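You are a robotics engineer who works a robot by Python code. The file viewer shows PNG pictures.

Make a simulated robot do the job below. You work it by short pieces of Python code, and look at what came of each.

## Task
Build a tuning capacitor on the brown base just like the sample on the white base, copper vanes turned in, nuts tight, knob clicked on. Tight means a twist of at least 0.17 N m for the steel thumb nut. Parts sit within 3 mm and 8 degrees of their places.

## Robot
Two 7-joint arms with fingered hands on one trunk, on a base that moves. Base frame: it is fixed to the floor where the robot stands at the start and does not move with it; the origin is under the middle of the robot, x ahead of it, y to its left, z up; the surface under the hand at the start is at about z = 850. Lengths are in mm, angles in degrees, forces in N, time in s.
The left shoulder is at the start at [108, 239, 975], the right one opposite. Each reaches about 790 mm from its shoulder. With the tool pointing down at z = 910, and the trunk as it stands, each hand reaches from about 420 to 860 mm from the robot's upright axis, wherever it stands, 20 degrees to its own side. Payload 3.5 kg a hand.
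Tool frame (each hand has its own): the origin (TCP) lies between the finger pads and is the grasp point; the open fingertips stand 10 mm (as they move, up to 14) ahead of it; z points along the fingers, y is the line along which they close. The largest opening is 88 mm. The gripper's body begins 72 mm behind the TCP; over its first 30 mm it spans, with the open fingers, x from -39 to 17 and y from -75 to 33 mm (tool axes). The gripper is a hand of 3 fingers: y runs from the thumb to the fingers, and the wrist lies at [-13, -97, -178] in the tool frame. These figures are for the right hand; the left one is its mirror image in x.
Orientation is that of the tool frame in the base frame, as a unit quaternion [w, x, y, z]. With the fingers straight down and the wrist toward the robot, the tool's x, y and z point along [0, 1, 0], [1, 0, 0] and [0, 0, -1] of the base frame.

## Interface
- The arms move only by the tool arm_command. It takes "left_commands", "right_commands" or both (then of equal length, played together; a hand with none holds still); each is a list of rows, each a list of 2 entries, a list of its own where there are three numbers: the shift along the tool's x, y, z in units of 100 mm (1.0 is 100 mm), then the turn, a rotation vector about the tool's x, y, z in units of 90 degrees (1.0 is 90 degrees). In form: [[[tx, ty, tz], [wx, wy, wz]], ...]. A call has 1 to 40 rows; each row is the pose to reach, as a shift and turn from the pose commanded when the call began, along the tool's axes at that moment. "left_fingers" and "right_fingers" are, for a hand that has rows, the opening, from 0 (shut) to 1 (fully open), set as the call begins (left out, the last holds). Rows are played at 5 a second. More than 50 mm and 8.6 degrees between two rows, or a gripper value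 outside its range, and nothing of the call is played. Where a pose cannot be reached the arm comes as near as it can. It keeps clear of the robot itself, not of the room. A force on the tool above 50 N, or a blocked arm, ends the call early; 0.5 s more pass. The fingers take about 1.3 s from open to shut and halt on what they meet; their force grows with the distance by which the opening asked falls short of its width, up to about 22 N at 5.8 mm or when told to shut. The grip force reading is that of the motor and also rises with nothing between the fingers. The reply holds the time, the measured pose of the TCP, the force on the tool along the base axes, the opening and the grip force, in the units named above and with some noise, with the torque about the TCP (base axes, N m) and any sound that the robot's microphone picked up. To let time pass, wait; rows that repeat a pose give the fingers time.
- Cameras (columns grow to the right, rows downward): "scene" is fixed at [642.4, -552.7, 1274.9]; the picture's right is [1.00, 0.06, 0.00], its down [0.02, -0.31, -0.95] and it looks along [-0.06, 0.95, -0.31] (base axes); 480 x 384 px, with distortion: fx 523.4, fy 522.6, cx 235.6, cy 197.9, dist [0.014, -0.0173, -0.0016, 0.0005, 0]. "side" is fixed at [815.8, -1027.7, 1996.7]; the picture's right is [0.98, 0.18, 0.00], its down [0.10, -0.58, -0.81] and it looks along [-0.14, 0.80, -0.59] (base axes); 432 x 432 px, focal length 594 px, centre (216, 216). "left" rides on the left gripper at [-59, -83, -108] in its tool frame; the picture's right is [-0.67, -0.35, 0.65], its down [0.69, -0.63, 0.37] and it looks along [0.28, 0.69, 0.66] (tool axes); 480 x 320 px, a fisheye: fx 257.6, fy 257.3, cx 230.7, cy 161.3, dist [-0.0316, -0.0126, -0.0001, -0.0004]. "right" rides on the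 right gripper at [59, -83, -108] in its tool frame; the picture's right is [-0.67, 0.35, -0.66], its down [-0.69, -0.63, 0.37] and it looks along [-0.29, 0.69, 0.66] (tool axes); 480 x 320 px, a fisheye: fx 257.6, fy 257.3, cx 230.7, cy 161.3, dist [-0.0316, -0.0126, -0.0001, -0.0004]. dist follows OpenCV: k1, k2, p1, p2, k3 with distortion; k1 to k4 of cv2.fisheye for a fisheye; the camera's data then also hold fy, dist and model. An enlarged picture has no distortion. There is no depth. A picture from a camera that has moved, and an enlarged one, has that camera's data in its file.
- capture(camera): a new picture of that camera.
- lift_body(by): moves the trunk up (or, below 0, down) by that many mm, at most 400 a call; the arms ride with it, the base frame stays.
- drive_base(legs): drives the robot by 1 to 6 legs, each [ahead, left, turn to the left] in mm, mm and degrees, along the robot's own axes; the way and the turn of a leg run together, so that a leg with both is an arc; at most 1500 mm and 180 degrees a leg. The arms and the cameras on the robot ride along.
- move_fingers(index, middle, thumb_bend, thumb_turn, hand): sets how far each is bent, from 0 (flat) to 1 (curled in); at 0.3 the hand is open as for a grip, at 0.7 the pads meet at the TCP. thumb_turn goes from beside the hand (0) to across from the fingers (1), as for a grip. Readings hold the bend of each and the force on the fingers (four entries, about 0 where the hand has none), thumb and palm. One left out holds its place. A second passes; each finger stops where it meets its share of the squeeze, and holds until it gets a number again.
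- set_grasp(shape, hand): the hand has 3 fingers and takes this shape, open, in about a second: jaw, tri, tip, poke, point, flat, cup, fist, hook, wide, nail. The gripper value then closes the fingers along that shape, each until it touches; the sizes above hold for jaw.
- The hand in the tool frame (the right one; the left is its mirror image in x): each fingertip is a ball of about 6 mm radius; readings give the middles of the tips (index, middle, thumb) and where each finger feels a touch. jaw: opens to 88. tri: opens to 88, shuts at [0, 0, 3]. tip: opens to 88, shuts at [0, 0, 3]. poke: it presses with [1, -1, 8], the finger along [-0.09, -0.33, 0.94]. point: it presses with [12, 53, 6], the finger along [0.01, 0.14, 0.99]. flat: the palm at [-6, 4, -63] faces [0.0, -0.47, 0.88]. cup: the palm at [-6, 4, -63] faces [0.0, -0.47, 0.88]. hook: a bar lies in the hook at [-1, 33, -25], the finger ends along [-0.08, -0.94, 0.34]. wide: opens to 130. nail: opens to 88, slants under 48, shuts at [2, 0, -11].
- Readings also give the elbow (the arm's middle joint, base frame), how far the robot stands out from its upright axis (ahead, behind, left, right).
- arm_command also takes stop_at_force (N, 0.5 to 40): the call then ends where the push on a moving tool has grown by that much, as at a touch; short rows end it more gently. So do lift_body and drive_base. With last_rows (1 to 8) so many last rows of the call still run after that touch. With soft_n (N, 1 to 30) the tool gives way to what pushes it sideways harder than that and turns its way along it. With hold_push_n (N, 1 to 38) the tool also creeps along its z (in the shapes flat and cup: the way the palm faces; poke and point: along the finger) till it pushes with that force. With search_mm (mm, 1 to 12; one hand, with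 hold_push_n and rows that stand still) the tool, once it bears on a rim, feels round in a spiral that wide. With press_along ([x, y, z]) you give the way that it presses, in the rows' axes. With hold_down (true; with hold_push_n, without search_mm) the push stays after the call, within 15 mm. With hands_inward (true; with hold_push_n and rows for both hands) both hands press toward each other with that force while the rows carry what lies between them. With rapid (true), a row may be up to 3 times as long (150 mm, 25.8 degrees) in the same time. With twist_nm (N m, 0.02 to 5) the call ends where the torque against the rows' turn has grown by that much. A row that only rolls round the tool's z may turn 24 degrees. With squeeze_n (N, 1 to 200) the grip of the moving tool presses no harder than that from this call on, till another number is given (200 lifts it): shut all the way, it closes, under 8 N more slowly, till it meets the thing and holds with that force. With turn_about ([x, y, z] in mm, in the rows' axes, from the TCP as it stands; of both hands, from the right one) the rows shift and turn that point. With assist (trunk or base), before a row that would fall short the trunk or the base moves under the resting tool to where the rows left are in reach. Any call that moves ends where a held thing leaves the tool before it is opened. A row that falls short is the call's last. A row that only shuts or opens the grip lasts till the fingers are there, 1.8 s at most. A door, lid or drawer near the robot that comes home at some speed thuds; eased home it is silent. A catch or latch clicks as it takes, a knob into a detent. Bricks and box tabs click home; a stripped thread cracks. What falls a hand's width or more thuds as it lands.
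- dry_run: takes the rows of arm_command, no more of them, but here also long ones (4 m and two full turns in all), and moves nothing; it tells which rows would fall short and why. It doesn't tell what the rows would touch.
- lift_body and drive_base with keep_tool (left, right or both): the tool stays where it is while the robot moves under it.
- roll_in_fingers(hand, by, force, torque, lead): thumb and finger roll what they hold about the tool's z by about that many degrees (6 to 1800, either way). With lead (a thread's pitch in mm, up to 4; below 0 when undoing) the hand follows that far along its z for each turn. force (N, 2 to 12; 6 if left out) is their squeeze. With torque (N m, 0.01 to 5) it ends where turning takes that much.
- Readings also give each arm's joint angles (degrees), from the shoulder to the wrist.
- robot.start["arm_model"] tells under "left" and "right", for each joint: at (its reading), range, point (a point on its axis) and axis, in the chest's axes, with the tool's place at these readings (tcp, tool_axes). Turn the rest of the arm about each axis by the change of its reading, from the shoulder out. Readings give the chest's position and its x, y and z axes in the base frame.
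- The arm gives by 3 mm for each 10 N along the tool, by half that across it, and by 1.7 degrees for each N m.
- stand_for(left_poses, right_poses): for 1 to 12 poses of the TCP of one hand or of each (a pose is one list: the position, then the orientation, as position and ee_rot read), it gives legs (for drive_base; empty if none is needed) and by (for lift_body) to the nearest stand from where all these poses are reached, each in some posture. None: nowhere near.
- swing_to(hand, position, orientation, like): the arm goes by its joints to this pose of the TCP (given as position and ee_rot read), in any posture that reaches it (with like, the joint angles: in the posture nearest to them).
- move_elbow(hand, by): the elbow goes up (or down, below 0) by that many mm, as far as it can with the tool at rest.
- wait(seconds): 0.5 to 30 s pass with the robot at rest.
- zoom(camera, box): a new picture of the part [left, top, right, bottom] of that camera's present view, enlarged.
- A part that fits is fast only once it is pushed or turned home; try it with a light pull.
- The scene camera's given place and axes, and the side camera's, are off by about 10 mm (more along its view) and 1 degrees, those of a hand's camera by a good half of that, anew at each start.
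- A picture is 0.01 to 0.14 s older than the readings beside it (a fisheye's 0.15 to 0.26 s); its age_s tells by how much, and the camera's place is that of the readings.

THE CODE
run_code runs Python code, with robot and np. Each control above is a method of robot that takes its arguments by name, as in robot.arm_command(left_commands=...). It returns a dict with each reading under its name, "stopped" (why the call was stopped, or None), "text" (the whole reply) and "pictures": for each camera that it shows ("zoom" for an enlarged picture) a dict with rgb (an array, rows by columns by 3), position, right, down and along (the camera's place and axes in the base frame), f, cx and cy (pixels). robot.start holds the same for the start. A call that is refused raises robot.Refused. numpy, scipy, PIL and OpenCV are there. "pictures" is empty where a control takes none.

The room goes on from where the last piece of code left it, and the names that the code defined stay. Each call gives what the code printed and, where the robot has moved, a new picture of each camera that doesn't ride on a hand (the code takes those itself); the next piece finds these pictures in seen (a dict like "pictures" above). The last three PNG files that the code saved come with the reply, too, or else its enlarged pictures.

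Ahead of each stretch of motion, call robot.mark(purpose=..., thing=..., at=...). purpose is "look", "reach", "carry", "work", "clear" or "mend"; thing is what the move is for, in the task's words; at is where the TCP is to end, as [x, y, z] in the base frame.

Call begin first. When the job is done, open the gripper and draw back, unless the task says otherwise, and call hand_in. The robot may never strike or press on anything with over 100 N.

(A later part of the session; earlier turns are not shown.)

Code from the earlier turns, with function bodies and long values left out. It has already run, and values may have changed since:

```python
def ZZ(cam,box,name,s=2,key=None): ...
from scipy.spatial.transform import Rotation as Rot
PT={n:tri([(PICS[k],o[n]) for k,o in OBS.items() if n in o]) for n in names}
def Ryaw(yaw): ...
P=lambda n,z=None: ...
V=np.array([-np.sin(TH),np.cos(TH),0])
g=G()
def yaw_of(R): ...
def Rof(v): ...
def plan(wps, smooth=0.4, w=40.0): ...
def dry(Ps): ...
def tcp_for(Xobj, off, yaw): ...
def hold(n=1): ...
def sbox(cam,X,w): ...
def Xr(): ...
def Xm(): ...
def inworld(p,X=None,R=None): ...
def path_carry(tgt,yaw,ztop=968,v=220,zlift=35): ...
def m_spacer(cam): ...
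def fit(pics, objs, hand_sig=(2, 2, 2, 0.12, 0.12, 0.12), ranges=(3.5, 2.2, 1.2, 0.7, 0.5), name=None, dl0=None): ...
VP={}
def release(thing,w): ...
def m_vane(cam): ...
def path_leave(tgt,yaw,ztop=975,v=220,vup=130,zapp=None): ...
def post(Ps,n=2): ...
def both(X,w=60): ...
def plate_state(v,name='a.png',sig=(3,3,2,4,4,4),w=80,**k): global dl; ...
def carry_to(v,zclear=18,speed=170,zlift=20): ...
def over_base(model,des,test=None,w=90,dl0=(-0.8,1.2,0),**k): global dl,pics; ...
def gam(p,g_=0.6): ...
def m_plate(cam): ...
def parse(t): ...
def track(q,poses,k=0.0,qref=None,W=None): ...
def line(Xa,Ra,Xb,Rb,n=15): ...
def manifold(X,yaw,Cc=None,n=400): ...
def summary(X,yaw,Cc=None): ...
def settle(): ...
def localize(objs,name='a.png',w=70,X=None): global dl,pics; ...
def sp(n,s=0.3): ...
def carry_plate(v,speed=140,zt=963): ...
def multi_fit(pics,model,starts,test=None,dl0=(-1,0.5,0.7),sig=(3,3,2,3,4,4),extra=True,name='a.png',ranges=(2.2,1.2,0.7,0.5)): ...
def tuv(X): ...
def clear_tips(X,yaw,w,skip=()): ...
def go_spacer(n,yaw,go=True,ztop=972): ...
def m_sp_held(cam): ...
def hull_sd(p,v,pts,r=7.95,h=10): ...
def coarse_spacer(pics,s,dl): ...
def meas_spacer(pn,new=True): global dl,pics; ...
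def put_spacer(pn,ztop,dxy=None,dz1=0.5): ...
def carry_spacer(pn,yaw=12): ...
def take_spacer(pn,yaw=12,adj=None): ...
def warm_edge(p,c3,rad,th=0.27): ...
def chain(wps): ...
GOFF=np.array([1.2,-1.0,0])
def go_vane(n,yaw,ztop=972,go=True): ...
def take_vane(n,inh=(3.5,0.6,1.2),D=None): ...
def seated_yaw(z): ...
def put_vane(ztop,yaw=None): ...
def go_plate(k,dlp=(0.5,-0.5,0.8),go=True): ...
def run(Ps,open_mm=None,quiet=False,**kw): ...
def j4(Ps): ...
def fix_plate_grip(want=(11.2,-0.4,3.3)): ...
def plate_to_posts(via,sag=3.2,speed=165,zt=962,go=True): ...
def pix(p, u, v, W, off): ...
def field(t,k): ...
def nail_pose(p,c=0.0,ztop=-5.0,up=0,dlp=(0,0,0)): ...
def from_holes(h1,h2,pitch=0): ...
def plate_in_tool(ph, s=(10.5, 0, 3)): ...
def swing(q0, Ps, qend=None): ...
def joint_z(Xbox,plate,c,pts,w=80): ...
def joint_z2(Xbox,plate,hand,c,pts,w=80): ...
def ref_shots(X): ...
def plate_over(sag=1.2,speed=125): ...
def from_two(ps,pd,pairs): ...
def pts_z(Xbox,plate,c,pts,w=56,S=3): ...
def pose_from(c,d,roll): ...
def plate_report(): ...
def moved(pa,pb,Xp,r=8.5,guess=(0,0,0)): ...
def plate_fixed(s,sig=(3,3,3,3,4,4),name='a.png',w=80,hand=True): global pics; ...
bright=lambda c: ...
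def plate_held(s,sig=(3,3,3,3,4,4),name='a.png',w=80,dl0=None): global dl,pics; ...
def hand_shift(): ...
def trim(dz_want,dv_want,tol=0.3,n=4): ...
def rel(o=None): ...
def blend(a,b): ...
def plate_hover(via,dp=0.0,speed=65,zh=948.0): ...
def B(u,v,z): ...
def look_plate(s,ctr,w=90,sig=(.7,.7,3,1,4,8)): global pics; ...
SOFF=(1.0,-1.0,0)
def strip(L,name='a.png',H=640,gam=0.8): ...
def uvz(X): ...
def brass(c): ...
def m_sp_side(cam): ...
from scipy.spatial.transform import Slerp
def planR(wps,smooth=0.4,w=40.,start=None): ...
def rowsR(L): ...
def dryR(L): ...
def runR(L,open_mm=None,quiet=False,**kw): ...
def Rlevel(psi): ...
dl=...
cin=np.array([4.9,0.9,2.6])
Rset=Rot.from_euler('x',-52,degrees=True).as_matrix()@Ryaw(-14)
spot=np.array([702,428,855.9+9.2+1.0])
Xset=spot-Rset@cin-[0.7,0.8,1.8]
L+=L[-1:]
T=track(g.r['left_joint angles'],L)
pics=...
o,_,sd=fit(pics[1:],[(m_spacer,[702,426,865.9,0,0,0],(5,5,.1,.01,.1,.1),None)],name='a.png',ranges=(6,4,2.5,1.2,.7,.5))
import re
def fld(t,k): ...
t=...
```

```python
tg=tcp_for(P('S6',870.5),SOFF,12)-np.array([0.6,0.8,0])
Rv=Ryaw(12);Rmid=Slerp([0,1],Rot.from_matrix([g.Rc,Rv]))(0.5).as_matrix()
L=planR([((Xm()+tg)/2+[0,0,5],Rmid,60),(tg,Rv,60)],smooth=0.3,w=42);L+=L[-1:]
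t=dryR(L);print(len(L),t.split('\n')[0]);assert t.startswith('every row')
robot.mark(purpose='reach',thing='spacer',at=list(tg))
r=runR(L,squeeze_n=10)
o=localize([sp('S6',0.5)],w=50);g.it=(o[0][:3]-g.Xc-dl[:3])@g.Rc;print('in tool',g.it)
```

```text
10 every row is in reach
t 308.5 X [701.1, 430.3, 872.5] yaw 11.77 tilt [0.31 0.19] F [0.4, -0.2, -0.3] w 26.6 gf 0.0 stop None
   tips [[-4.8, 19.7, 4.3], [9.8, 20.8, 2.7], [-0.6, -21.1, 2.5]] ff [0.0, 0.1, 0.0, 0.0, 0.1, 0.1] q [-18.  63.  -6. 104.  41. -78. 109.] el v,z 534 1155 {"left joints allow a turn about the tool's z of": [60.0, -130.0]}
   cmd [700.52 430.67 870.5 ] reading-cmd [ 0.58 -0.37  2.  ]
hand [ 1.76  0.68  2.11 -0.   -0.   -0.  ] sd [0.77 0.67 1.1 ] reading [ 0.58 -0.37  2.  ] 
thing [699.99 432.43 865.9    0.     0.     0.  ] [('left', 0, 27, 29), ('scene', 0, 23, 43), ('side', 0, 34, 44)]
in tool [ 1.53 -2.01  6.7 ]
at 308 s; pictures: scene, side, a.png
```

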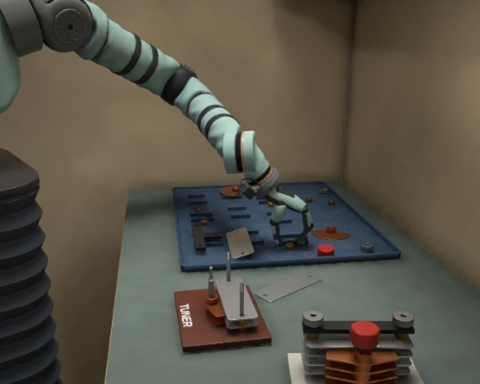

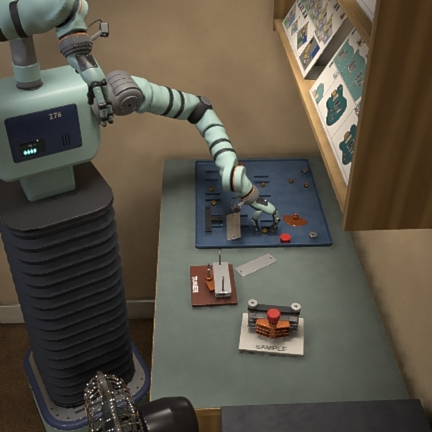

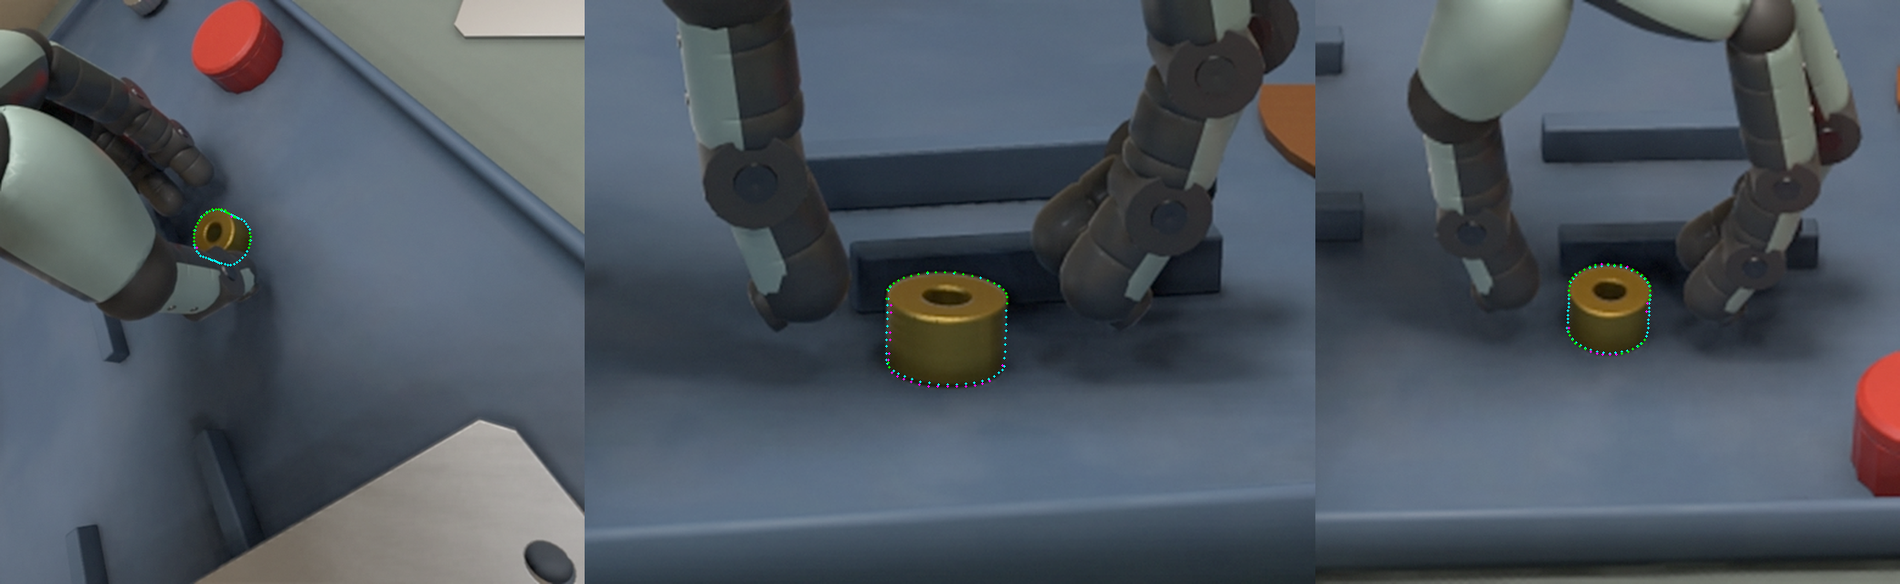

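```python
def touch_down(thing,want=(1.0,-0.6),extra=4.5,force=3.0,ztop_in_tool=0.0):
    d=g.Rc@np.array([g.it[0]-want[0],g.it[1]-want[1],0]);X=Xm()+d;dz=g.it[2]-ztop_in_tool
    robot.mark(purpose='reach',thing=thing,at=[X[0],X[1],X[2]-dz])
    Ps=plan([(X[0],X[1],X[2]-max(0.5,dz-3.5),None,20),(X[0],X[1],X[2]-dz-extra,None,8)],smooth=0.2)
    R0=g.Rc;r=run(Ps,stop_at_force=force);g.Rc=R0
    if r['stopped']: g.Xc[:2]=X[:2]
    return r
r=touch_down('spacer')
r=run(hold(2),open_mm=0,squeeze_n=10)
strip([inworld(ZZ('left',[205,150,325,270],None)),ZZ('scene',sbox('scene',P('S6',868),40),None),ZZ('side',sbox('side',P('S6',868),32),None)])
```

```text
t 310.4 X [700.1, 431.6, 865.2] yaw 11.77 tilt [0.31 0.19] F [0.3, -0.5, 0.4] w 27.6 gf 0.1 stop stopped in row 7 (left hand): the force on the tool changed by as much as was asked; the commanded pose now lies on the row's line, as far along as the tool got
   tips [[-5.6, 19.6, 4.5], [8.8, 19.4, 2.7], [-0.6, -21.1, 2.5]] ff [0.5, 0.0, 0.0, 0.0, 0.0, 0.0] q [-18.  62.  -7. 103.  40. -77. 109.] el v,z 532 1152 {'left_touch': [[-8.5, 20.7, 10.3], None, None], "left joints allow a turn about the tool's z of": [60.0, -130.0], 'stopped in row 7 (left hand)': "the force on the tool changed by as much as was asked; the commanded pose now lies on the row's line, as far along as the tool got"}
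   cmd [700.1 431.6 865.2] reading-cmd [1.07 0.7  5.9 ]
t 311.9 X [699.8, 431.7, 865.0] yaw 11.77 tilt [0.31 0.19] F [0.2, -0.3, 2.2] w 7.9 gf 6.9 stop None
   tips [[-4.3, 7.9, 4.3], [8.7, 8.8, 2.9], [-0.4, -12.4, 1.7]] ff [8.4, 3.2, 0.0, 0.1, 9.2, 0.0] q [-18.  62.  -7. 103.  40. -77. 109.] el v,z 532 1148 {'left_mean force': [0.28, 0.29, 1.19], 'left_touch': [[-3.1, 6.1, 3.6], [6.0, 5.6, 3.4], [2.2, -7.7, 2.0]], 'right_mean force': [-0.23, 0.26, 0.05], "left joints allow a turn about the tool's z of": [60.0, -130.0]}
   cmd [699.03 430.9  865.2 ] reading-cmd [ 0.77  0.8  -0.2 ]
at 312 s; pictures: scene, side, a.png
```

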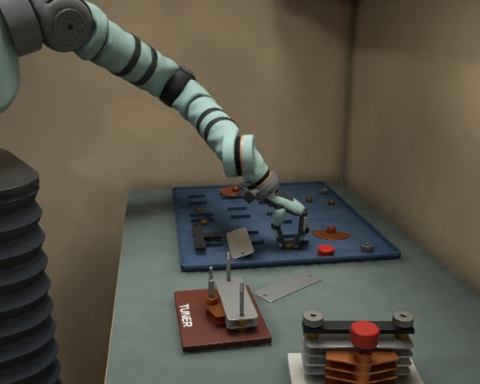

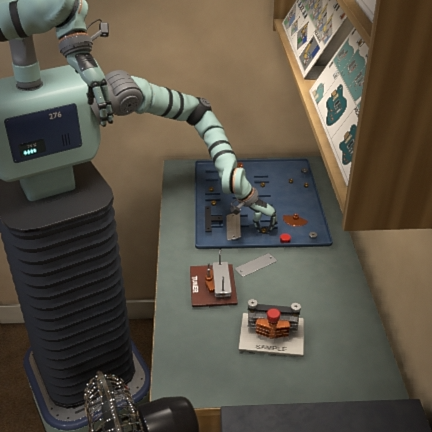

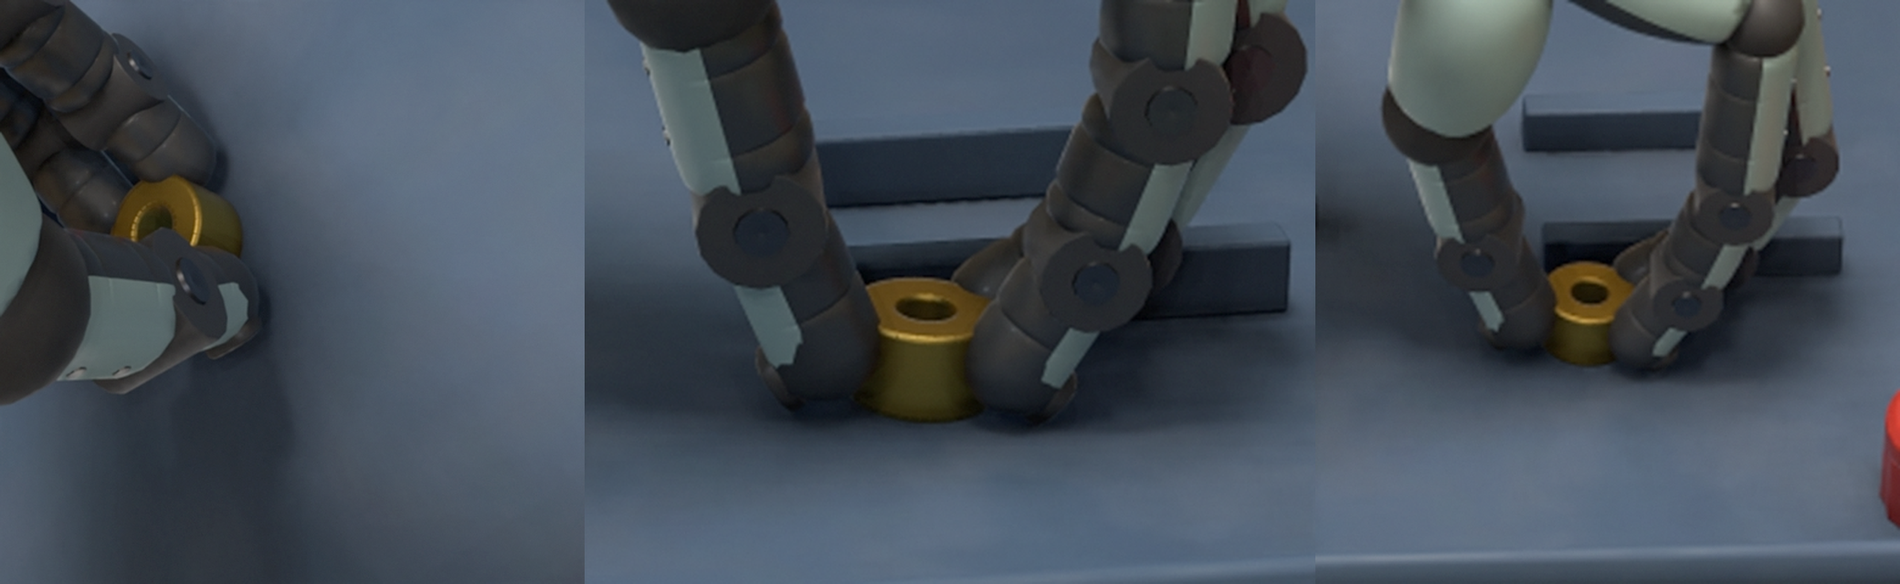

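```python
def carry_spacer(pn,yaw=12,via=None,v=180):
    T=np.array(g.r['left_fingertips']);g.inh=np.array([3.2,(T[:2,1].mean()+T[2,1])/2+1.0,0.0])
    tgt=tcp_for(P(pn,951),g.inh,yaw)-g.hb
    X=Xm();y0=yaw_of(g.Rc)
    if via is None: Ps=path_carry(tgt,yaw,ztop=964,v=v)
    else: Ps=post(plan([(X[0],X[1],X[2]+30,None,100),(*via,(y0+yaw)/2,v),(tgt[0],tgt[1]+15,964,yaw,v*0.9),(*tgt,yaw,55)]))
    t=dry(Ps);J=j4(Ps).max();print(len(Ps),t.split('\n')[0],J)
    if not t.startswith('every row') or J>139: print(t);return None
    robot.mark(purpose='carry',thing='spacer',at=list(tgt))
    r=run(Ps)
    if r['stopped']: return None
    return meas_spacer(pn)
ob=carry_spacer('pL')
```

```text
15 every row is in reach 122.0
t 315.0 X [596.7, 224.3, 949.0] yaw 11.77 tilt [0.31 0.19] F [-0.1, 0.1, -0.8] w 6.2 gf 10.3 stop None
   tips [[-6.4, 6.9, 4.2], [10.2, 9.2, 3.5], [-0.4, -12.4, 1.7]] ff [5.9, 3.9, 0.0, 0.1, 8.7, 0.0] q [  12.   43.  -22.  119.   63. -141.  145.] el v,z 383 1074 {'left_mean force': [0.01, -0.02, -0.07], 'left_touch': [[-2.5, 4.4, 3.9], [6.8, 5.3, 3.3], [1.2, -8.4, 3.2]], 'right_mean force': [0.25, 0.28, 0.02], "left joints allow a turn about the tool's z of": [90.0, -10.0]}
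   cmd [597.09 223.95 950.5 ] reading-cmd [-0.39  0.35 -1.5 ]
hand [-2.38  0.93 -0.92] [0.14 0.12 0.28] coarse [593.97 228.06 948.46]
spacer [594.71 228.28 948.24   0.     1.4    1.01] sd [0.09 0.17 0.12 0.01 0.83 1.09] 
base [ 0.08  0.02  0.03  0.07 -0.   -0.  ] hand [-2.27  0.94  0.01] [('left', 0, 19, 21), ('left', 1, 44, 48), ('scene', 0, 23, 33), ('scene', 1, 29, 36), ('side', 0, 31, 36), ('side', 1, 66, 70), ('left', 0, 26, 32), ('left', 1, 129, 169)] 
in tool [3.34 0.6  2.27] post-bottom [-0.31 -0.66 -1.94] coarse [  0.25  -0.19 -12.16]
at 315 s; pictures: scene, side, a.png
```

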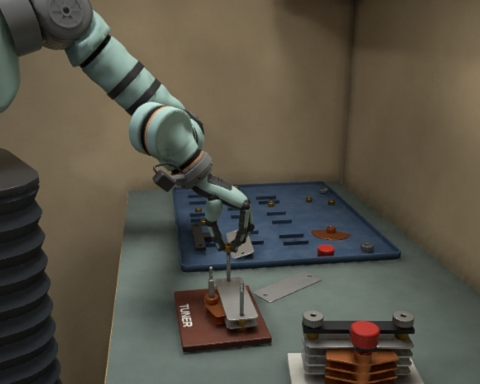

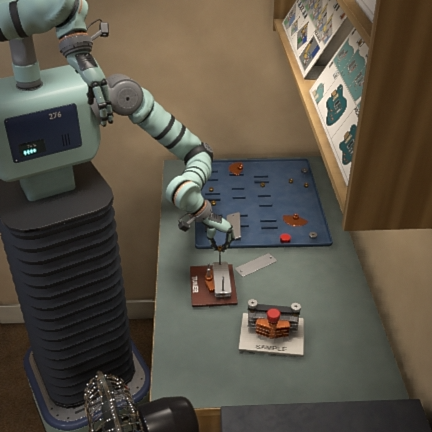

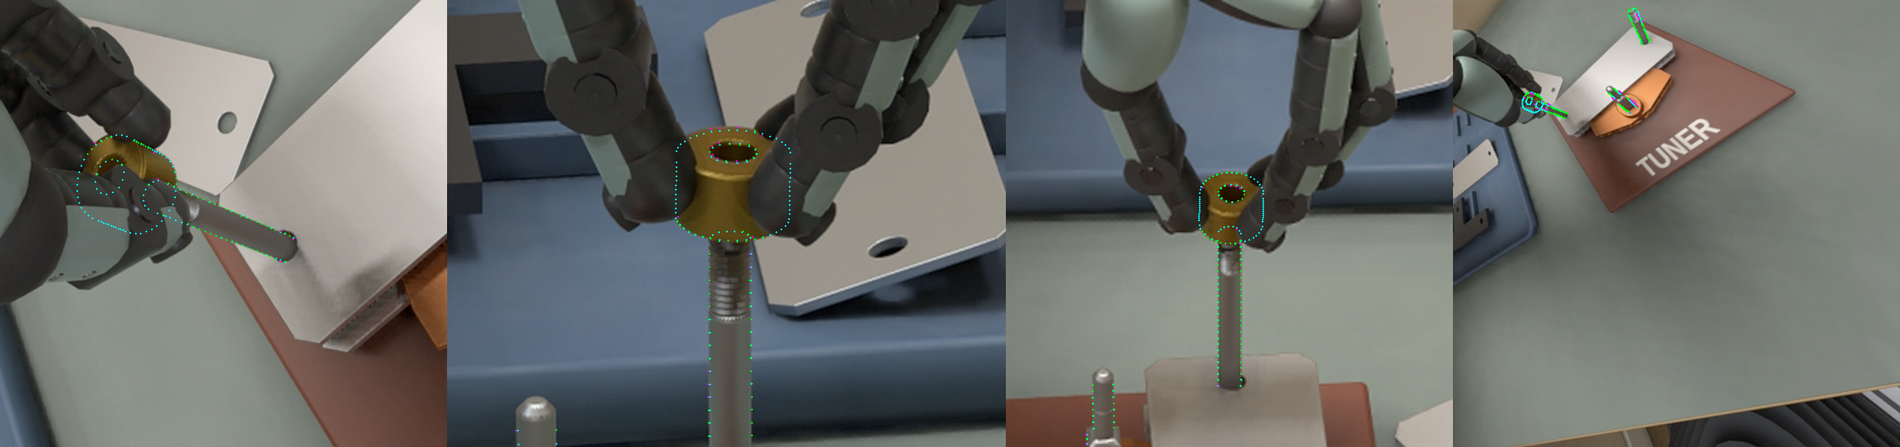

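```python
ok=put_spacer('pL',897.2)
if ok: release('spacer',27)
ZZ('scene',sbox('scene',P('pL',900),70),'a.png',s=1);print(ok)
```

```text
t 318.0 X [596.7, 223.6, 897.5] yaw 11.77 tilt [0.31 0.19] F [-0.5, 0.2, 0.1] w 5.2 gf 7.1 stop None
   tips [[-4.9, 7.3, 3.9], [9.5, 9.5, 4.1], [-0.3, -11.9, 3.2]] ff [4.5, 3.4, 0.1, 0.0, 7.5, 0.1] q [  12.   45.  -30.  112.   52. -127.  141.] el v,z 390 1075 {'left_touch': [[-3.7, 4.9, 3.9], [6.8, 4.8, 3.4], [0.1, -7.8, 2.7]], "left joints allow a turn about the tool's z of": [90.0, -80.0]}
   cmd [596.72 223.36 899.76] reading-cmd [-0.02  0.24 -2.26]
zend 899.7644526703489
True
at 320 s; pictures: scene, side, a.png
```

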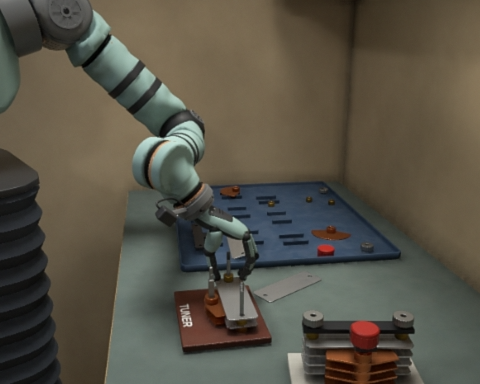

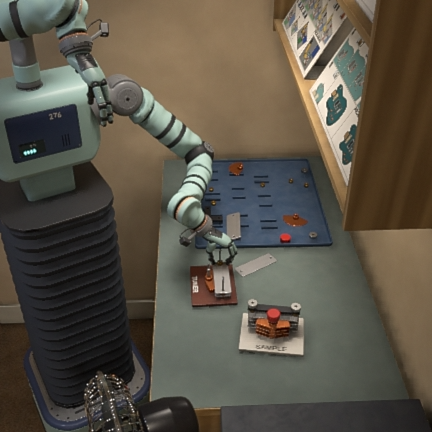

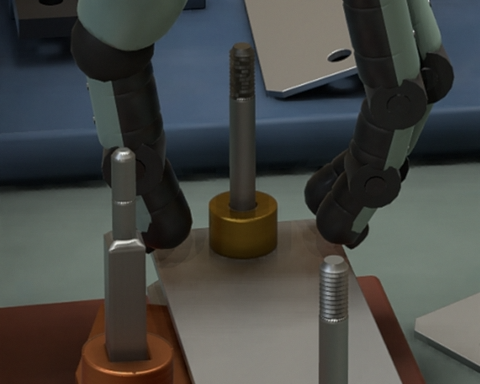

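```python
g.Xc[2]-=3.3
def checkP(Ps):
    t=dry(Ps);T=track(g.r['left_joint angles'],[(v[:3],Rof(v)) for v in Ps]);Q=np.array([q for q,_ in T]);ev=max(p[3]@V for _,p in T)
    print(len(Ps),t.split('\n')[0],'j4 max %.0f j6 min %.0f j7 max %.0f el v max %.0f'%(Q[:,3].max(),Q[:,5].min(),Q[:,6].max(),ev),'end',Q[-1].round())
    return t.startswith('every row') and Q[:,3].max()<139 and ev<680
def go_spacer(n,yaw,go=True,ztop=964,via=None):
    tgt=tcp_for(P(n,869.0),SOFF,yaw)-np.array([0.6,0.5,0]);X=Xm();y0=yaw_of(g.Rc)
    if via is None: Ps=path_leave(tgt,yaw,ztop=ztop)[:-1]
    else: Ps=post(plan([(X[0],X[1],ztop,None,130),(X[0]+5,X[1]+40,ztop,None,200,(0,0)),(*via,(y0+yaw)/2,220),(tgt[0],tgt[1],tgt[2]+28,yaw,200),(*tgt,yaw,80)]),1)
    if not checkP(Ps) or not go: return False
    robot.mark(purpose='reach',thing='spacer',at=list(tgt))
    run(Ps,open_mm=27,squeeze_n=10)
    o=localize([sp(n,0.5)],w=50);g.it=(o[0][:3]-g.Xc-dl[:3])@g.Rc;print('in tool',g.it,'by reading',(o[0][:3]-Xr())@g.Rc);return True
go_spacer('S8',2)
```

```text
19 every row is in reach j4 max 130 j6 min -141 j7 max 144 el v max 639 end [-59.  69.   8.  86.  35. -15.  76.]
t 323.4 X [666.2, 693.9, 873.7] yaw 2.11 tilt [ 0.24 -0.08] F [0.4, -0.1, 0.0] w 25.1 gf 0.0 stop None
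   tips [[-5.0, 20.4, 3.1], [10.4, 19.0, 4.8], [-1.1, -19.8, 2.5]] ff [0.0, 0.1, 0.0, 0.1, 0.0, 0.0] q [-55.  56.  22.  87.  58. -27.  43.] el v,z 644 1213 {"left joints allow a turn about the tool's z of": [10.0, -150.0]}
   cmd [665.39 692.59 869.  ] reading-cmd [0.81 1.31 4.7 ]
hand [ 1.5  -0.27  1.07 -0.   -0.   -0.  ] sd [1.09 0.68 1.56] reading [0.81 1.31 4.7 ] 
thing [664.99 694.07 865.85  -0.     0.     0.  ] [('left', 0, 14, 15), ('scene', 0, 25, 39), ('side', 0, 35, 42)]
in tool [ 1.81 -1.84  4.21] by reading [ 0.21 -1.2   7.85]
at 323 s; pictures: scene, side, a.png
```

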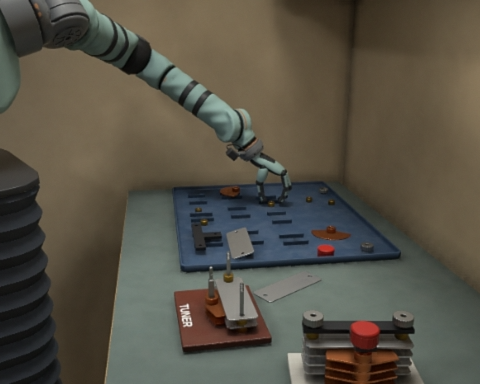

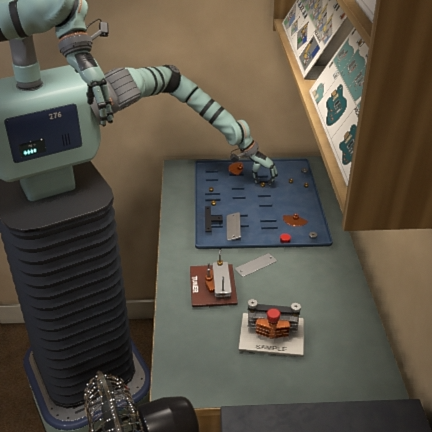

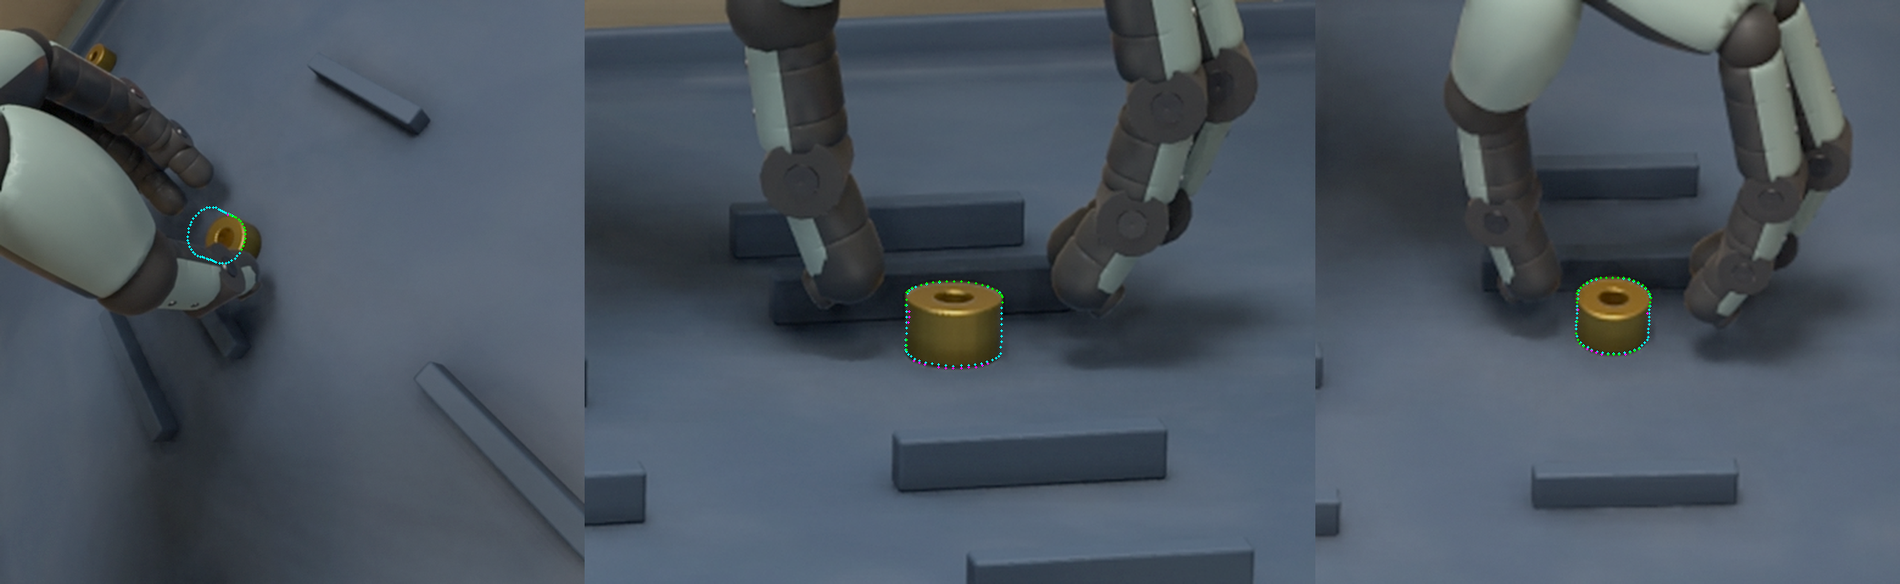

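```python
g.it=np.array([0.4,-1.3,7.8])
def grab_spacer(n):
    r=touch_down('spacer');g.Xc[2]-=1.0
    r=run(hold(2),open_mm=0,squeeze_n=10);g.left.discard(n)
    return 5<r['left_width']<12 and r['left_finger forces'][4]>4 and Xr()[2]<866.6
if grab_spacer('S8'): ob=carry_spacer('pR')
```

```text
t 325.4 X [664.3, 692.5, 864.5] yaw 2.11 tilt [ 0.24 -0.08] F [-0.2, 0.8, 0.2] w 27.7 gf 0.1 stop stopped in row 8 (left hand): the force on the tool changed by as much as was asked; the commanded pose now lies on the row's line, as far along as the tool got
   tips [[-4.0, 18.9, 3.5], [9.5, 19.1, 3.2], [-0.8, -19.6, 1.9]] ff [0.1, 0.2, 0.0, 0.1, 0.0, 0.0] q [-54.  55.  22.  86.  57. -27.  42.] el v,z 643 1207 {"left joints allow a turn about the tool's z of": [10.0, -150.0], 'stopped in row 8 (left hand)': "the force on the tool changed by as much as was asked; the commanded pose now lies on the row's line, as far along as the tool got"}
   cmd [664.3 692.5 864.5] reading-cmd [-0.41  0.53  7.8 ]
t 326.7 X [664.2, 692.3, 864.7] yaw 2.11 tilt [ 0.24 -0.08] F [0.2, 0.4, 0.0] w 7.5 gf 10.3 stop None
   tips [[-5.3, 10.3, 4.2], [9.6, 9.0, 4.3], [-0.2, -10.9, 2.8]] ff [6.6, 3.8, 0.0, 0.0, 8.7, 0.0] q [-54.  55.  21.  86.  57. -27.  42.] el v,z 643 1207 {'left_mean force': [-0.22, -0.11, 0.7], 'left_touch': [[-2.9, 7.6, 3.8], [6.6, 6.5, 2.6], [-0.3, -7.8, 3.0]], 'right_mean force': [0.03, -0.23, 0.17], "left joints allow a turn about the tool's z of": [10.0, -150.0]}
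   cmd [664.71 691.97 863.5 ] reading-cmd [-0.51  0.33  1.2 ]
25 every row is in reach 126.0
t 332.4 X [620.0, 120.8, 948.3] yaw 11.77 tilt [ 0.02 -0.16] F [-0.2, -0.1, 0.5] w 6.9 gf 9.8 stop None
   tips [[-6.4, 9.2, 2.9], [9.6, 8.1, 3.1], [-0.2, -10.9, 2.8]] ff [6.8, 3.0, 0.1, 0.0, 8.8, 0.1] q [  26.   26.  -19.   98.   47. -137.  131.] el v,z 276 1051 {'left_mean force': [0.04, -0.09, -0.11], 'left_touch': [[-4.0, 6.2, 1.8], [6.5, 5.8, 3.0], [-1.9, -7.0, 2.5]], 'right_mean force': [0.06, 0.16, 0.11], "left joints allow a turn about the tool's z of": [330.0, -80.0]}
   cmd [621.8  119.25 950.5 ] reading-cmd [-1.8   1.55 -2.2 ]
hand [-1.47  1.96 -0.69] [0.19 0.2  0.35] coarse [620.47 122.45 948.63]
spacer [620.14 122.14 948.8    0.     0.12   0.15] sd [0.09 0.16 0.11 0.01 0.69 0.88] 
base [ 0.04  0.04  0.01 -0.    0.   -0.  ] hand [-1.42  2.05 -0.61] [('left', 0, 15, 22), ('left', 1, 43, 47), ('scene', 0, 34, 40), ('scene', 1, 29, 34), ('side', 0, 33, 44), ('side', 1, 120, 128), ('left', 0, 34, 37), ('left', 1, 152, 168)] 
in tool [ 0.87 -0.05  1.09] post-bottom [ 0.18  1.3  -2.53] coarse [ -0.18   1.   -12.36]
at 332 s; pictures: scene, side, a.png
```

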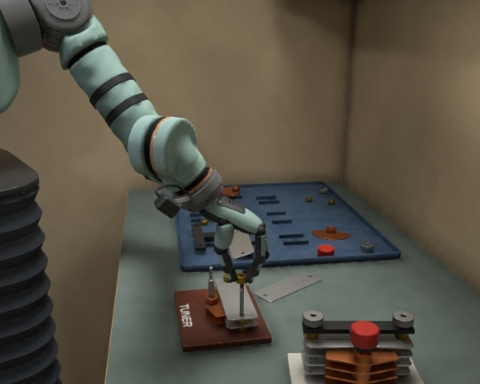

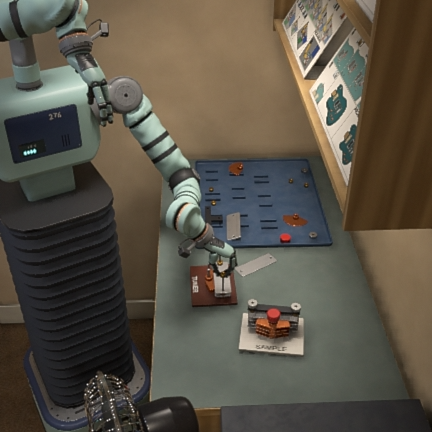

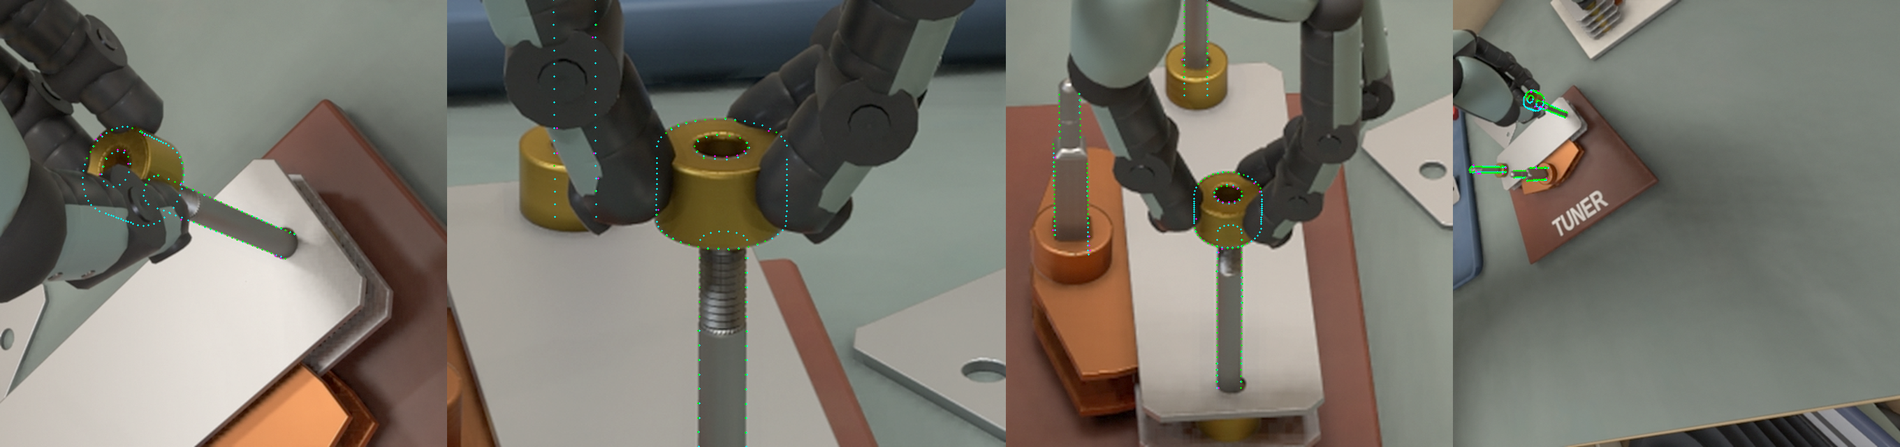

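```python
ok=put_spacer('pR',897.2)
if ok: release('spacer',27)
ZZ('scene',sbox('scene',B(0,-20,900),90),'a.png',s=2);print(ok)
g.Xc[2]-=1.5
go_vane('V1',-70,ztop=966,go=False);print(GOFF)
```

```text
t 335.7 X [621.9, 122.4, 896.1] yaw 11.77 tilt [0. 0.] F [0.1, 1.0, 0.4] w 6.9 gf 10.1 stop None
   tips [[-6.4, 9.2, 2.9], [9.6, 8.1, 3.1], [0.3, -11.3, 2.7]] ff [6.7, 4.0, 0.0, 0.0, 9.0, 0.1] q [  25.   28.  -26.   91.   41. -124.  130.] el v,z 284 1051 {'left_touch': [[-3.4, 7.4, 3.2], [5.3, 5.9, 2.7], [-1.4, -7.4, 2.8]], "left joints allow a turn about the tool's z of": [210.0, -70.0]}
   cmd [621.97 120.55 899.2 ] reading-cmd [-0.07  1.85 -3.1 ]
zend 899.1993840170526
True
19 every row is in reach
every row is in reach
left fingertips at the last pose, as now bent (base frame): [[791.0, 504.0, 867.0], [806.0, 509.0, 867.0], [783.0, 543.0, 867.0]]
[ 1.2 -1.   0. ]
at 337 s; pictures: scene, side, a.png
```

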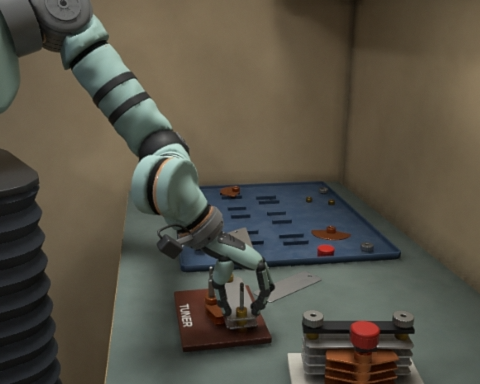

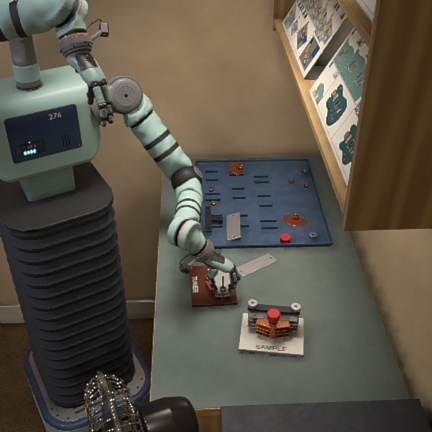

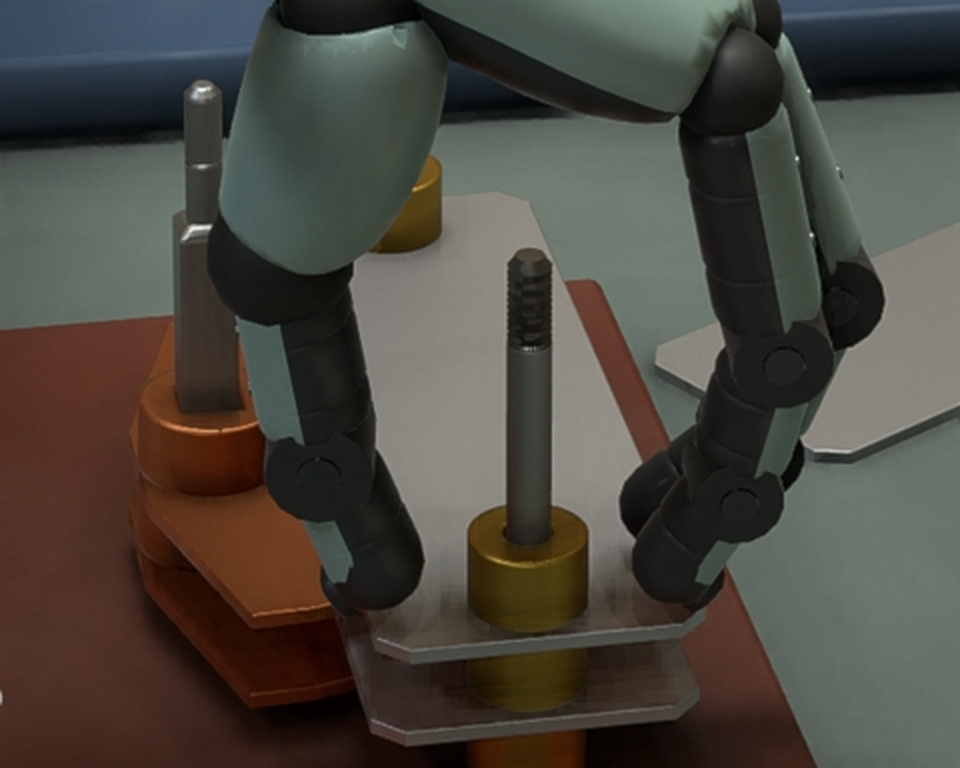

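```python
g.Xc[2]-=1.0
def seq_track(wps):
    Ps=plan(wps,w=60,smooth=0.2);T=track(g.r['left_joint angles'],[(v[:3],Rof(v)) for v in Ps]);return np.array([q for q,_ in T]),Ps
for y in (-70,-85,-100):
    yp=y+117.6;v=VP['V1']
    wps=[(*Xm()[:2],966,None,300),(v[0],v[1],900,y,300),(v[0],v[1],868,y,300),(v[0],v[1],900,y,300),(*PT['sh'][:2],966,yp,300),(*PT['sh'][:2],903,yp,300)]
    Q,Ps=seq_track(wps);print(y,yp,chain([w[:3]+(w[3] if w[3] is not None else 12,) for w in wps]).split('\n')[0],Q.min(0).round(),Q.max(0).round())
```

```text
-70 47.599999999999994 every row is in reach [ -13.   27. -134.   39.   44. -135.  -74.] [ 88. 101. -11. 118. 226. 101. 130.]
-85 32.599999999999994 left hand would fall short: row 5 (row 5: the arm is stretched; short by 18.0 mm and 0.0 degrees; another posture of the arm reaches the last pose; with assist the robot looks for a place from which the rows are in reach) [ -6937.  -5969. -11808.  -1227.     44.  -9421.  -3042.] [  821.    87.   -13.  9582. 16991.   -24.  5085.]
-100 17.599999999999994 left hand would fall short: row 4, 5, 6 (row 4: the arm is stretched; short by 15.0 mm and 4.0 degrees; another posture of the arm reaches the last pose; with assist the robot looks for a place from which the rows are in reach) [ -37.  -16.  -53.  -99.   44. -135.  -88.] [109.  89.  16. 110. 177.  24. 130.]
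at 337 s; pictures: scene, side
```

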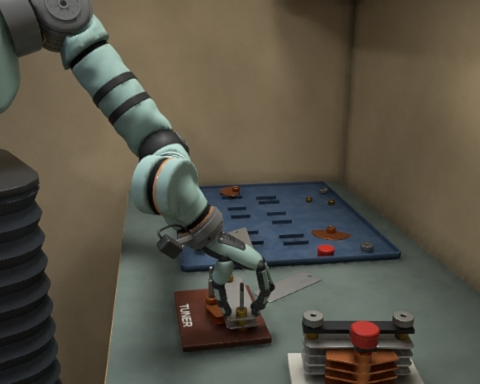

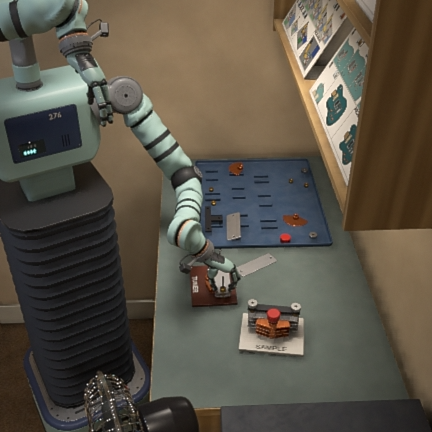

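```python
for y in (-30,-40,-50,-58):
    yp=y+117.6;v=VP['V1']
    wps=[(*Xm()[:2],966,None,300),(v[0],v[1],900,y,300),(v[0],v[1],868,y,300),(v[0],v[1],900,y,300),(*PT['sh'][:2],966,yp,300),(*PT['sh'][:2],903,yp,300)]
    Q,Ps=seq_track(wps);i=Ps[:,2].argmin();print(y,yp,chain([w[:3]+(w[3] if w[3] is not None else 12,) for w in wps]).split('\n')[0],'\n  at grip',Q[i].round(),'end',Q[-1].round(),'min',Q.min(0).round(),'max',Q.max(0).round())
```

```text
-30 87.6 left hand would fall short: row 7, 8 (row 7: the arm would meet the robot's body; short by 48.0 mm and 13.0 degrees; another posture of the arm reaches the last pose; with assist the robot looks for a place from which the rows are in reach) 
  at grip [-18.  79. -15.  69. 112. -22. -13.] end [  49.   41.  -59.   76.  129. -155.  245.] min [ -22.   27.  -66.   69.   44. -175.  -13.] max [ 56.  94.  -4. 110. 140.  -9. 248.]
-40 77.6 left hand would fall short: row 8, 9 (row 8: the arm would meet the robot's body; short by 34.0 mm and 10.0 degrees; another posture of the arm reaches the last pose; with assist the robot looks for a place from which the rows are in reach) 
  at grip [-17.  74.  -7.  63. 123. -34. -34.] end [ 225.  181. -231.   66.  160.  152.  -84.] min [ -20.   27. -238.   63.   44. -136. -101.] max [231. 181.  -6. 110. 197. 161. 130.]
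-50 67.6 left hand would fall short: row 8, 9 (row 8: the arm would meet the robot's body; short by 19.0 mm and 5.0 degrees; another posture of the arm reaches the last pose; with assist the robot looks for a place from which the rows are in reach) 
  at grip [-12.  76. -15.  57. 143. -41. -54.] end [  85.   42. -121.   85.  246.   94.  -33.] min [ -18.   27. -148.   57.   44. -136.  -54.] max [ 95. 100.  -8. 115. 247.  96. 130.]
-58 59.599999999999994 left hand would fall short: row 8 (row 8: the arm would meet the robot's body; short by 6.0 mm and 2.0 degrees; another posture of the arm reaches the last pose; with assist the robot looks for a place from which the rows are in reach) 
  at grip [ -8.  74. -14.  50. 146. -51. -61.] end [  75.   47. -104.   89.  224.  108.  -43.] min [ -17.   27. -123.   50.   44. -135.  -67.] max [ 82. 101.  -9. 117. 224. 111. 130.]
at 337 s; pictures: scene, side
```

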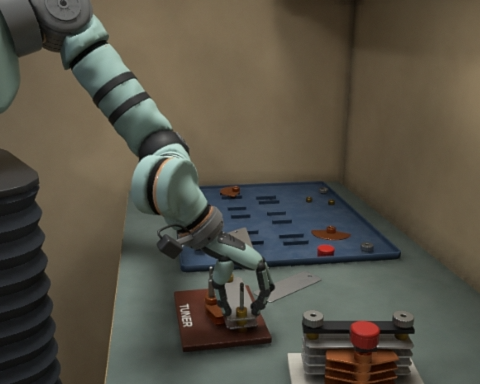

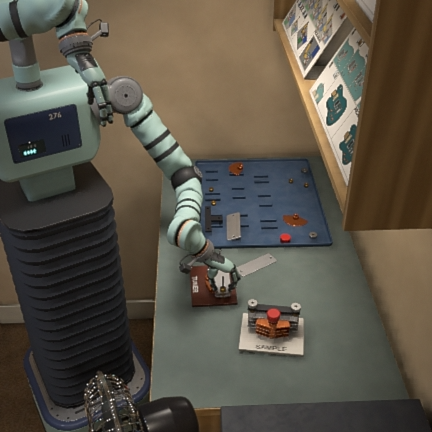

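```python
def go_vane(n,yaw,ztop=964,go=True):
    v=VP[n];tgt=tcp_for(v[:3]+[0,0,3.0],GOFF,yaw)-np.array([0.6,0.3,0])
    Ps=path_leave(tgt,yaw,ztop=ztop)
    if not checkP(Ps) or not go: return False
    robot.mark(purpose='reach',thing='copper vane',at=list(tgt))
    run(Ps,open_mm=31,squeeze_n=14)
    o=localize([(m_vane,v,(1,1,.3,1.5,.5,.5),None)],w=70);g.it=(o[0][:3]-g.Xc-dl[:3])@g.Rc;print('in tool',g.it,'by reading',(o[0][:3]-Xr())@g.Rc);g.ob=o[0];return True
v=VP['V1'];print(chain([(*Xm()[:2],966,12),(v[0],v[1],900,-68),(v[0],v[1],868,-68),(v[0],v[1],900,-68),(*PT['sh'][:2],966,49.6),(*PT['sh'][:2],903,49.6)]).split('\n')[0])
go_vane('V1',-68)
```

```text
every row is in reach
19 every row is in reach j4 max 112 j6 min -135 j7 max 130 el v max 529 end [  0.  65.  -1.  37. 135. -70. -66.]
t 341.0 X [790.1, 524.4, 873.3] yaw -67.99 tilt [ 0.27 -0.18] F [0.8, 0.2, 0.1] w 29.6 gf 0.1 stop None
   tips [[-5.2, 21.0, 2.8], [9.6, 22.4, 3.3], [-0.1, -21.7, 3.0]] ff [0.0, 0.0, 0.1, 0.0, 0.0, 0.0] q [ -1.  62.   8.  40. 126. -73. -63.] el v,z 475 1153 {'left_mean force': [0.12, 0.07, -0.01], 'right_mean force': [-0.04, 0.39, 0.02], "left joints allow a turn about the tool's z of": [10.0, -40.0]}
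   cmd [789.7  522.98 870.71] reading-cmd [0.4  1.42 2.59]
hand [-1.06  1.62  4.11 -0.03 -0.   -0.03] sd [0.22 0.34 0.41] reading [0.4  1.42 2.59] 
thing [ 790.83  525.1   867.83 -102.94   -1.57   -0.01] [('left', 0, 61, 92), ('scene', 0, 68, 90), ('side', 0, 85, 99)]
in tool [2.23 0.36 6.98] by reading [ 0.94 -0.38  5.47]
at 341 s; pictures: scene, side, a.png
```

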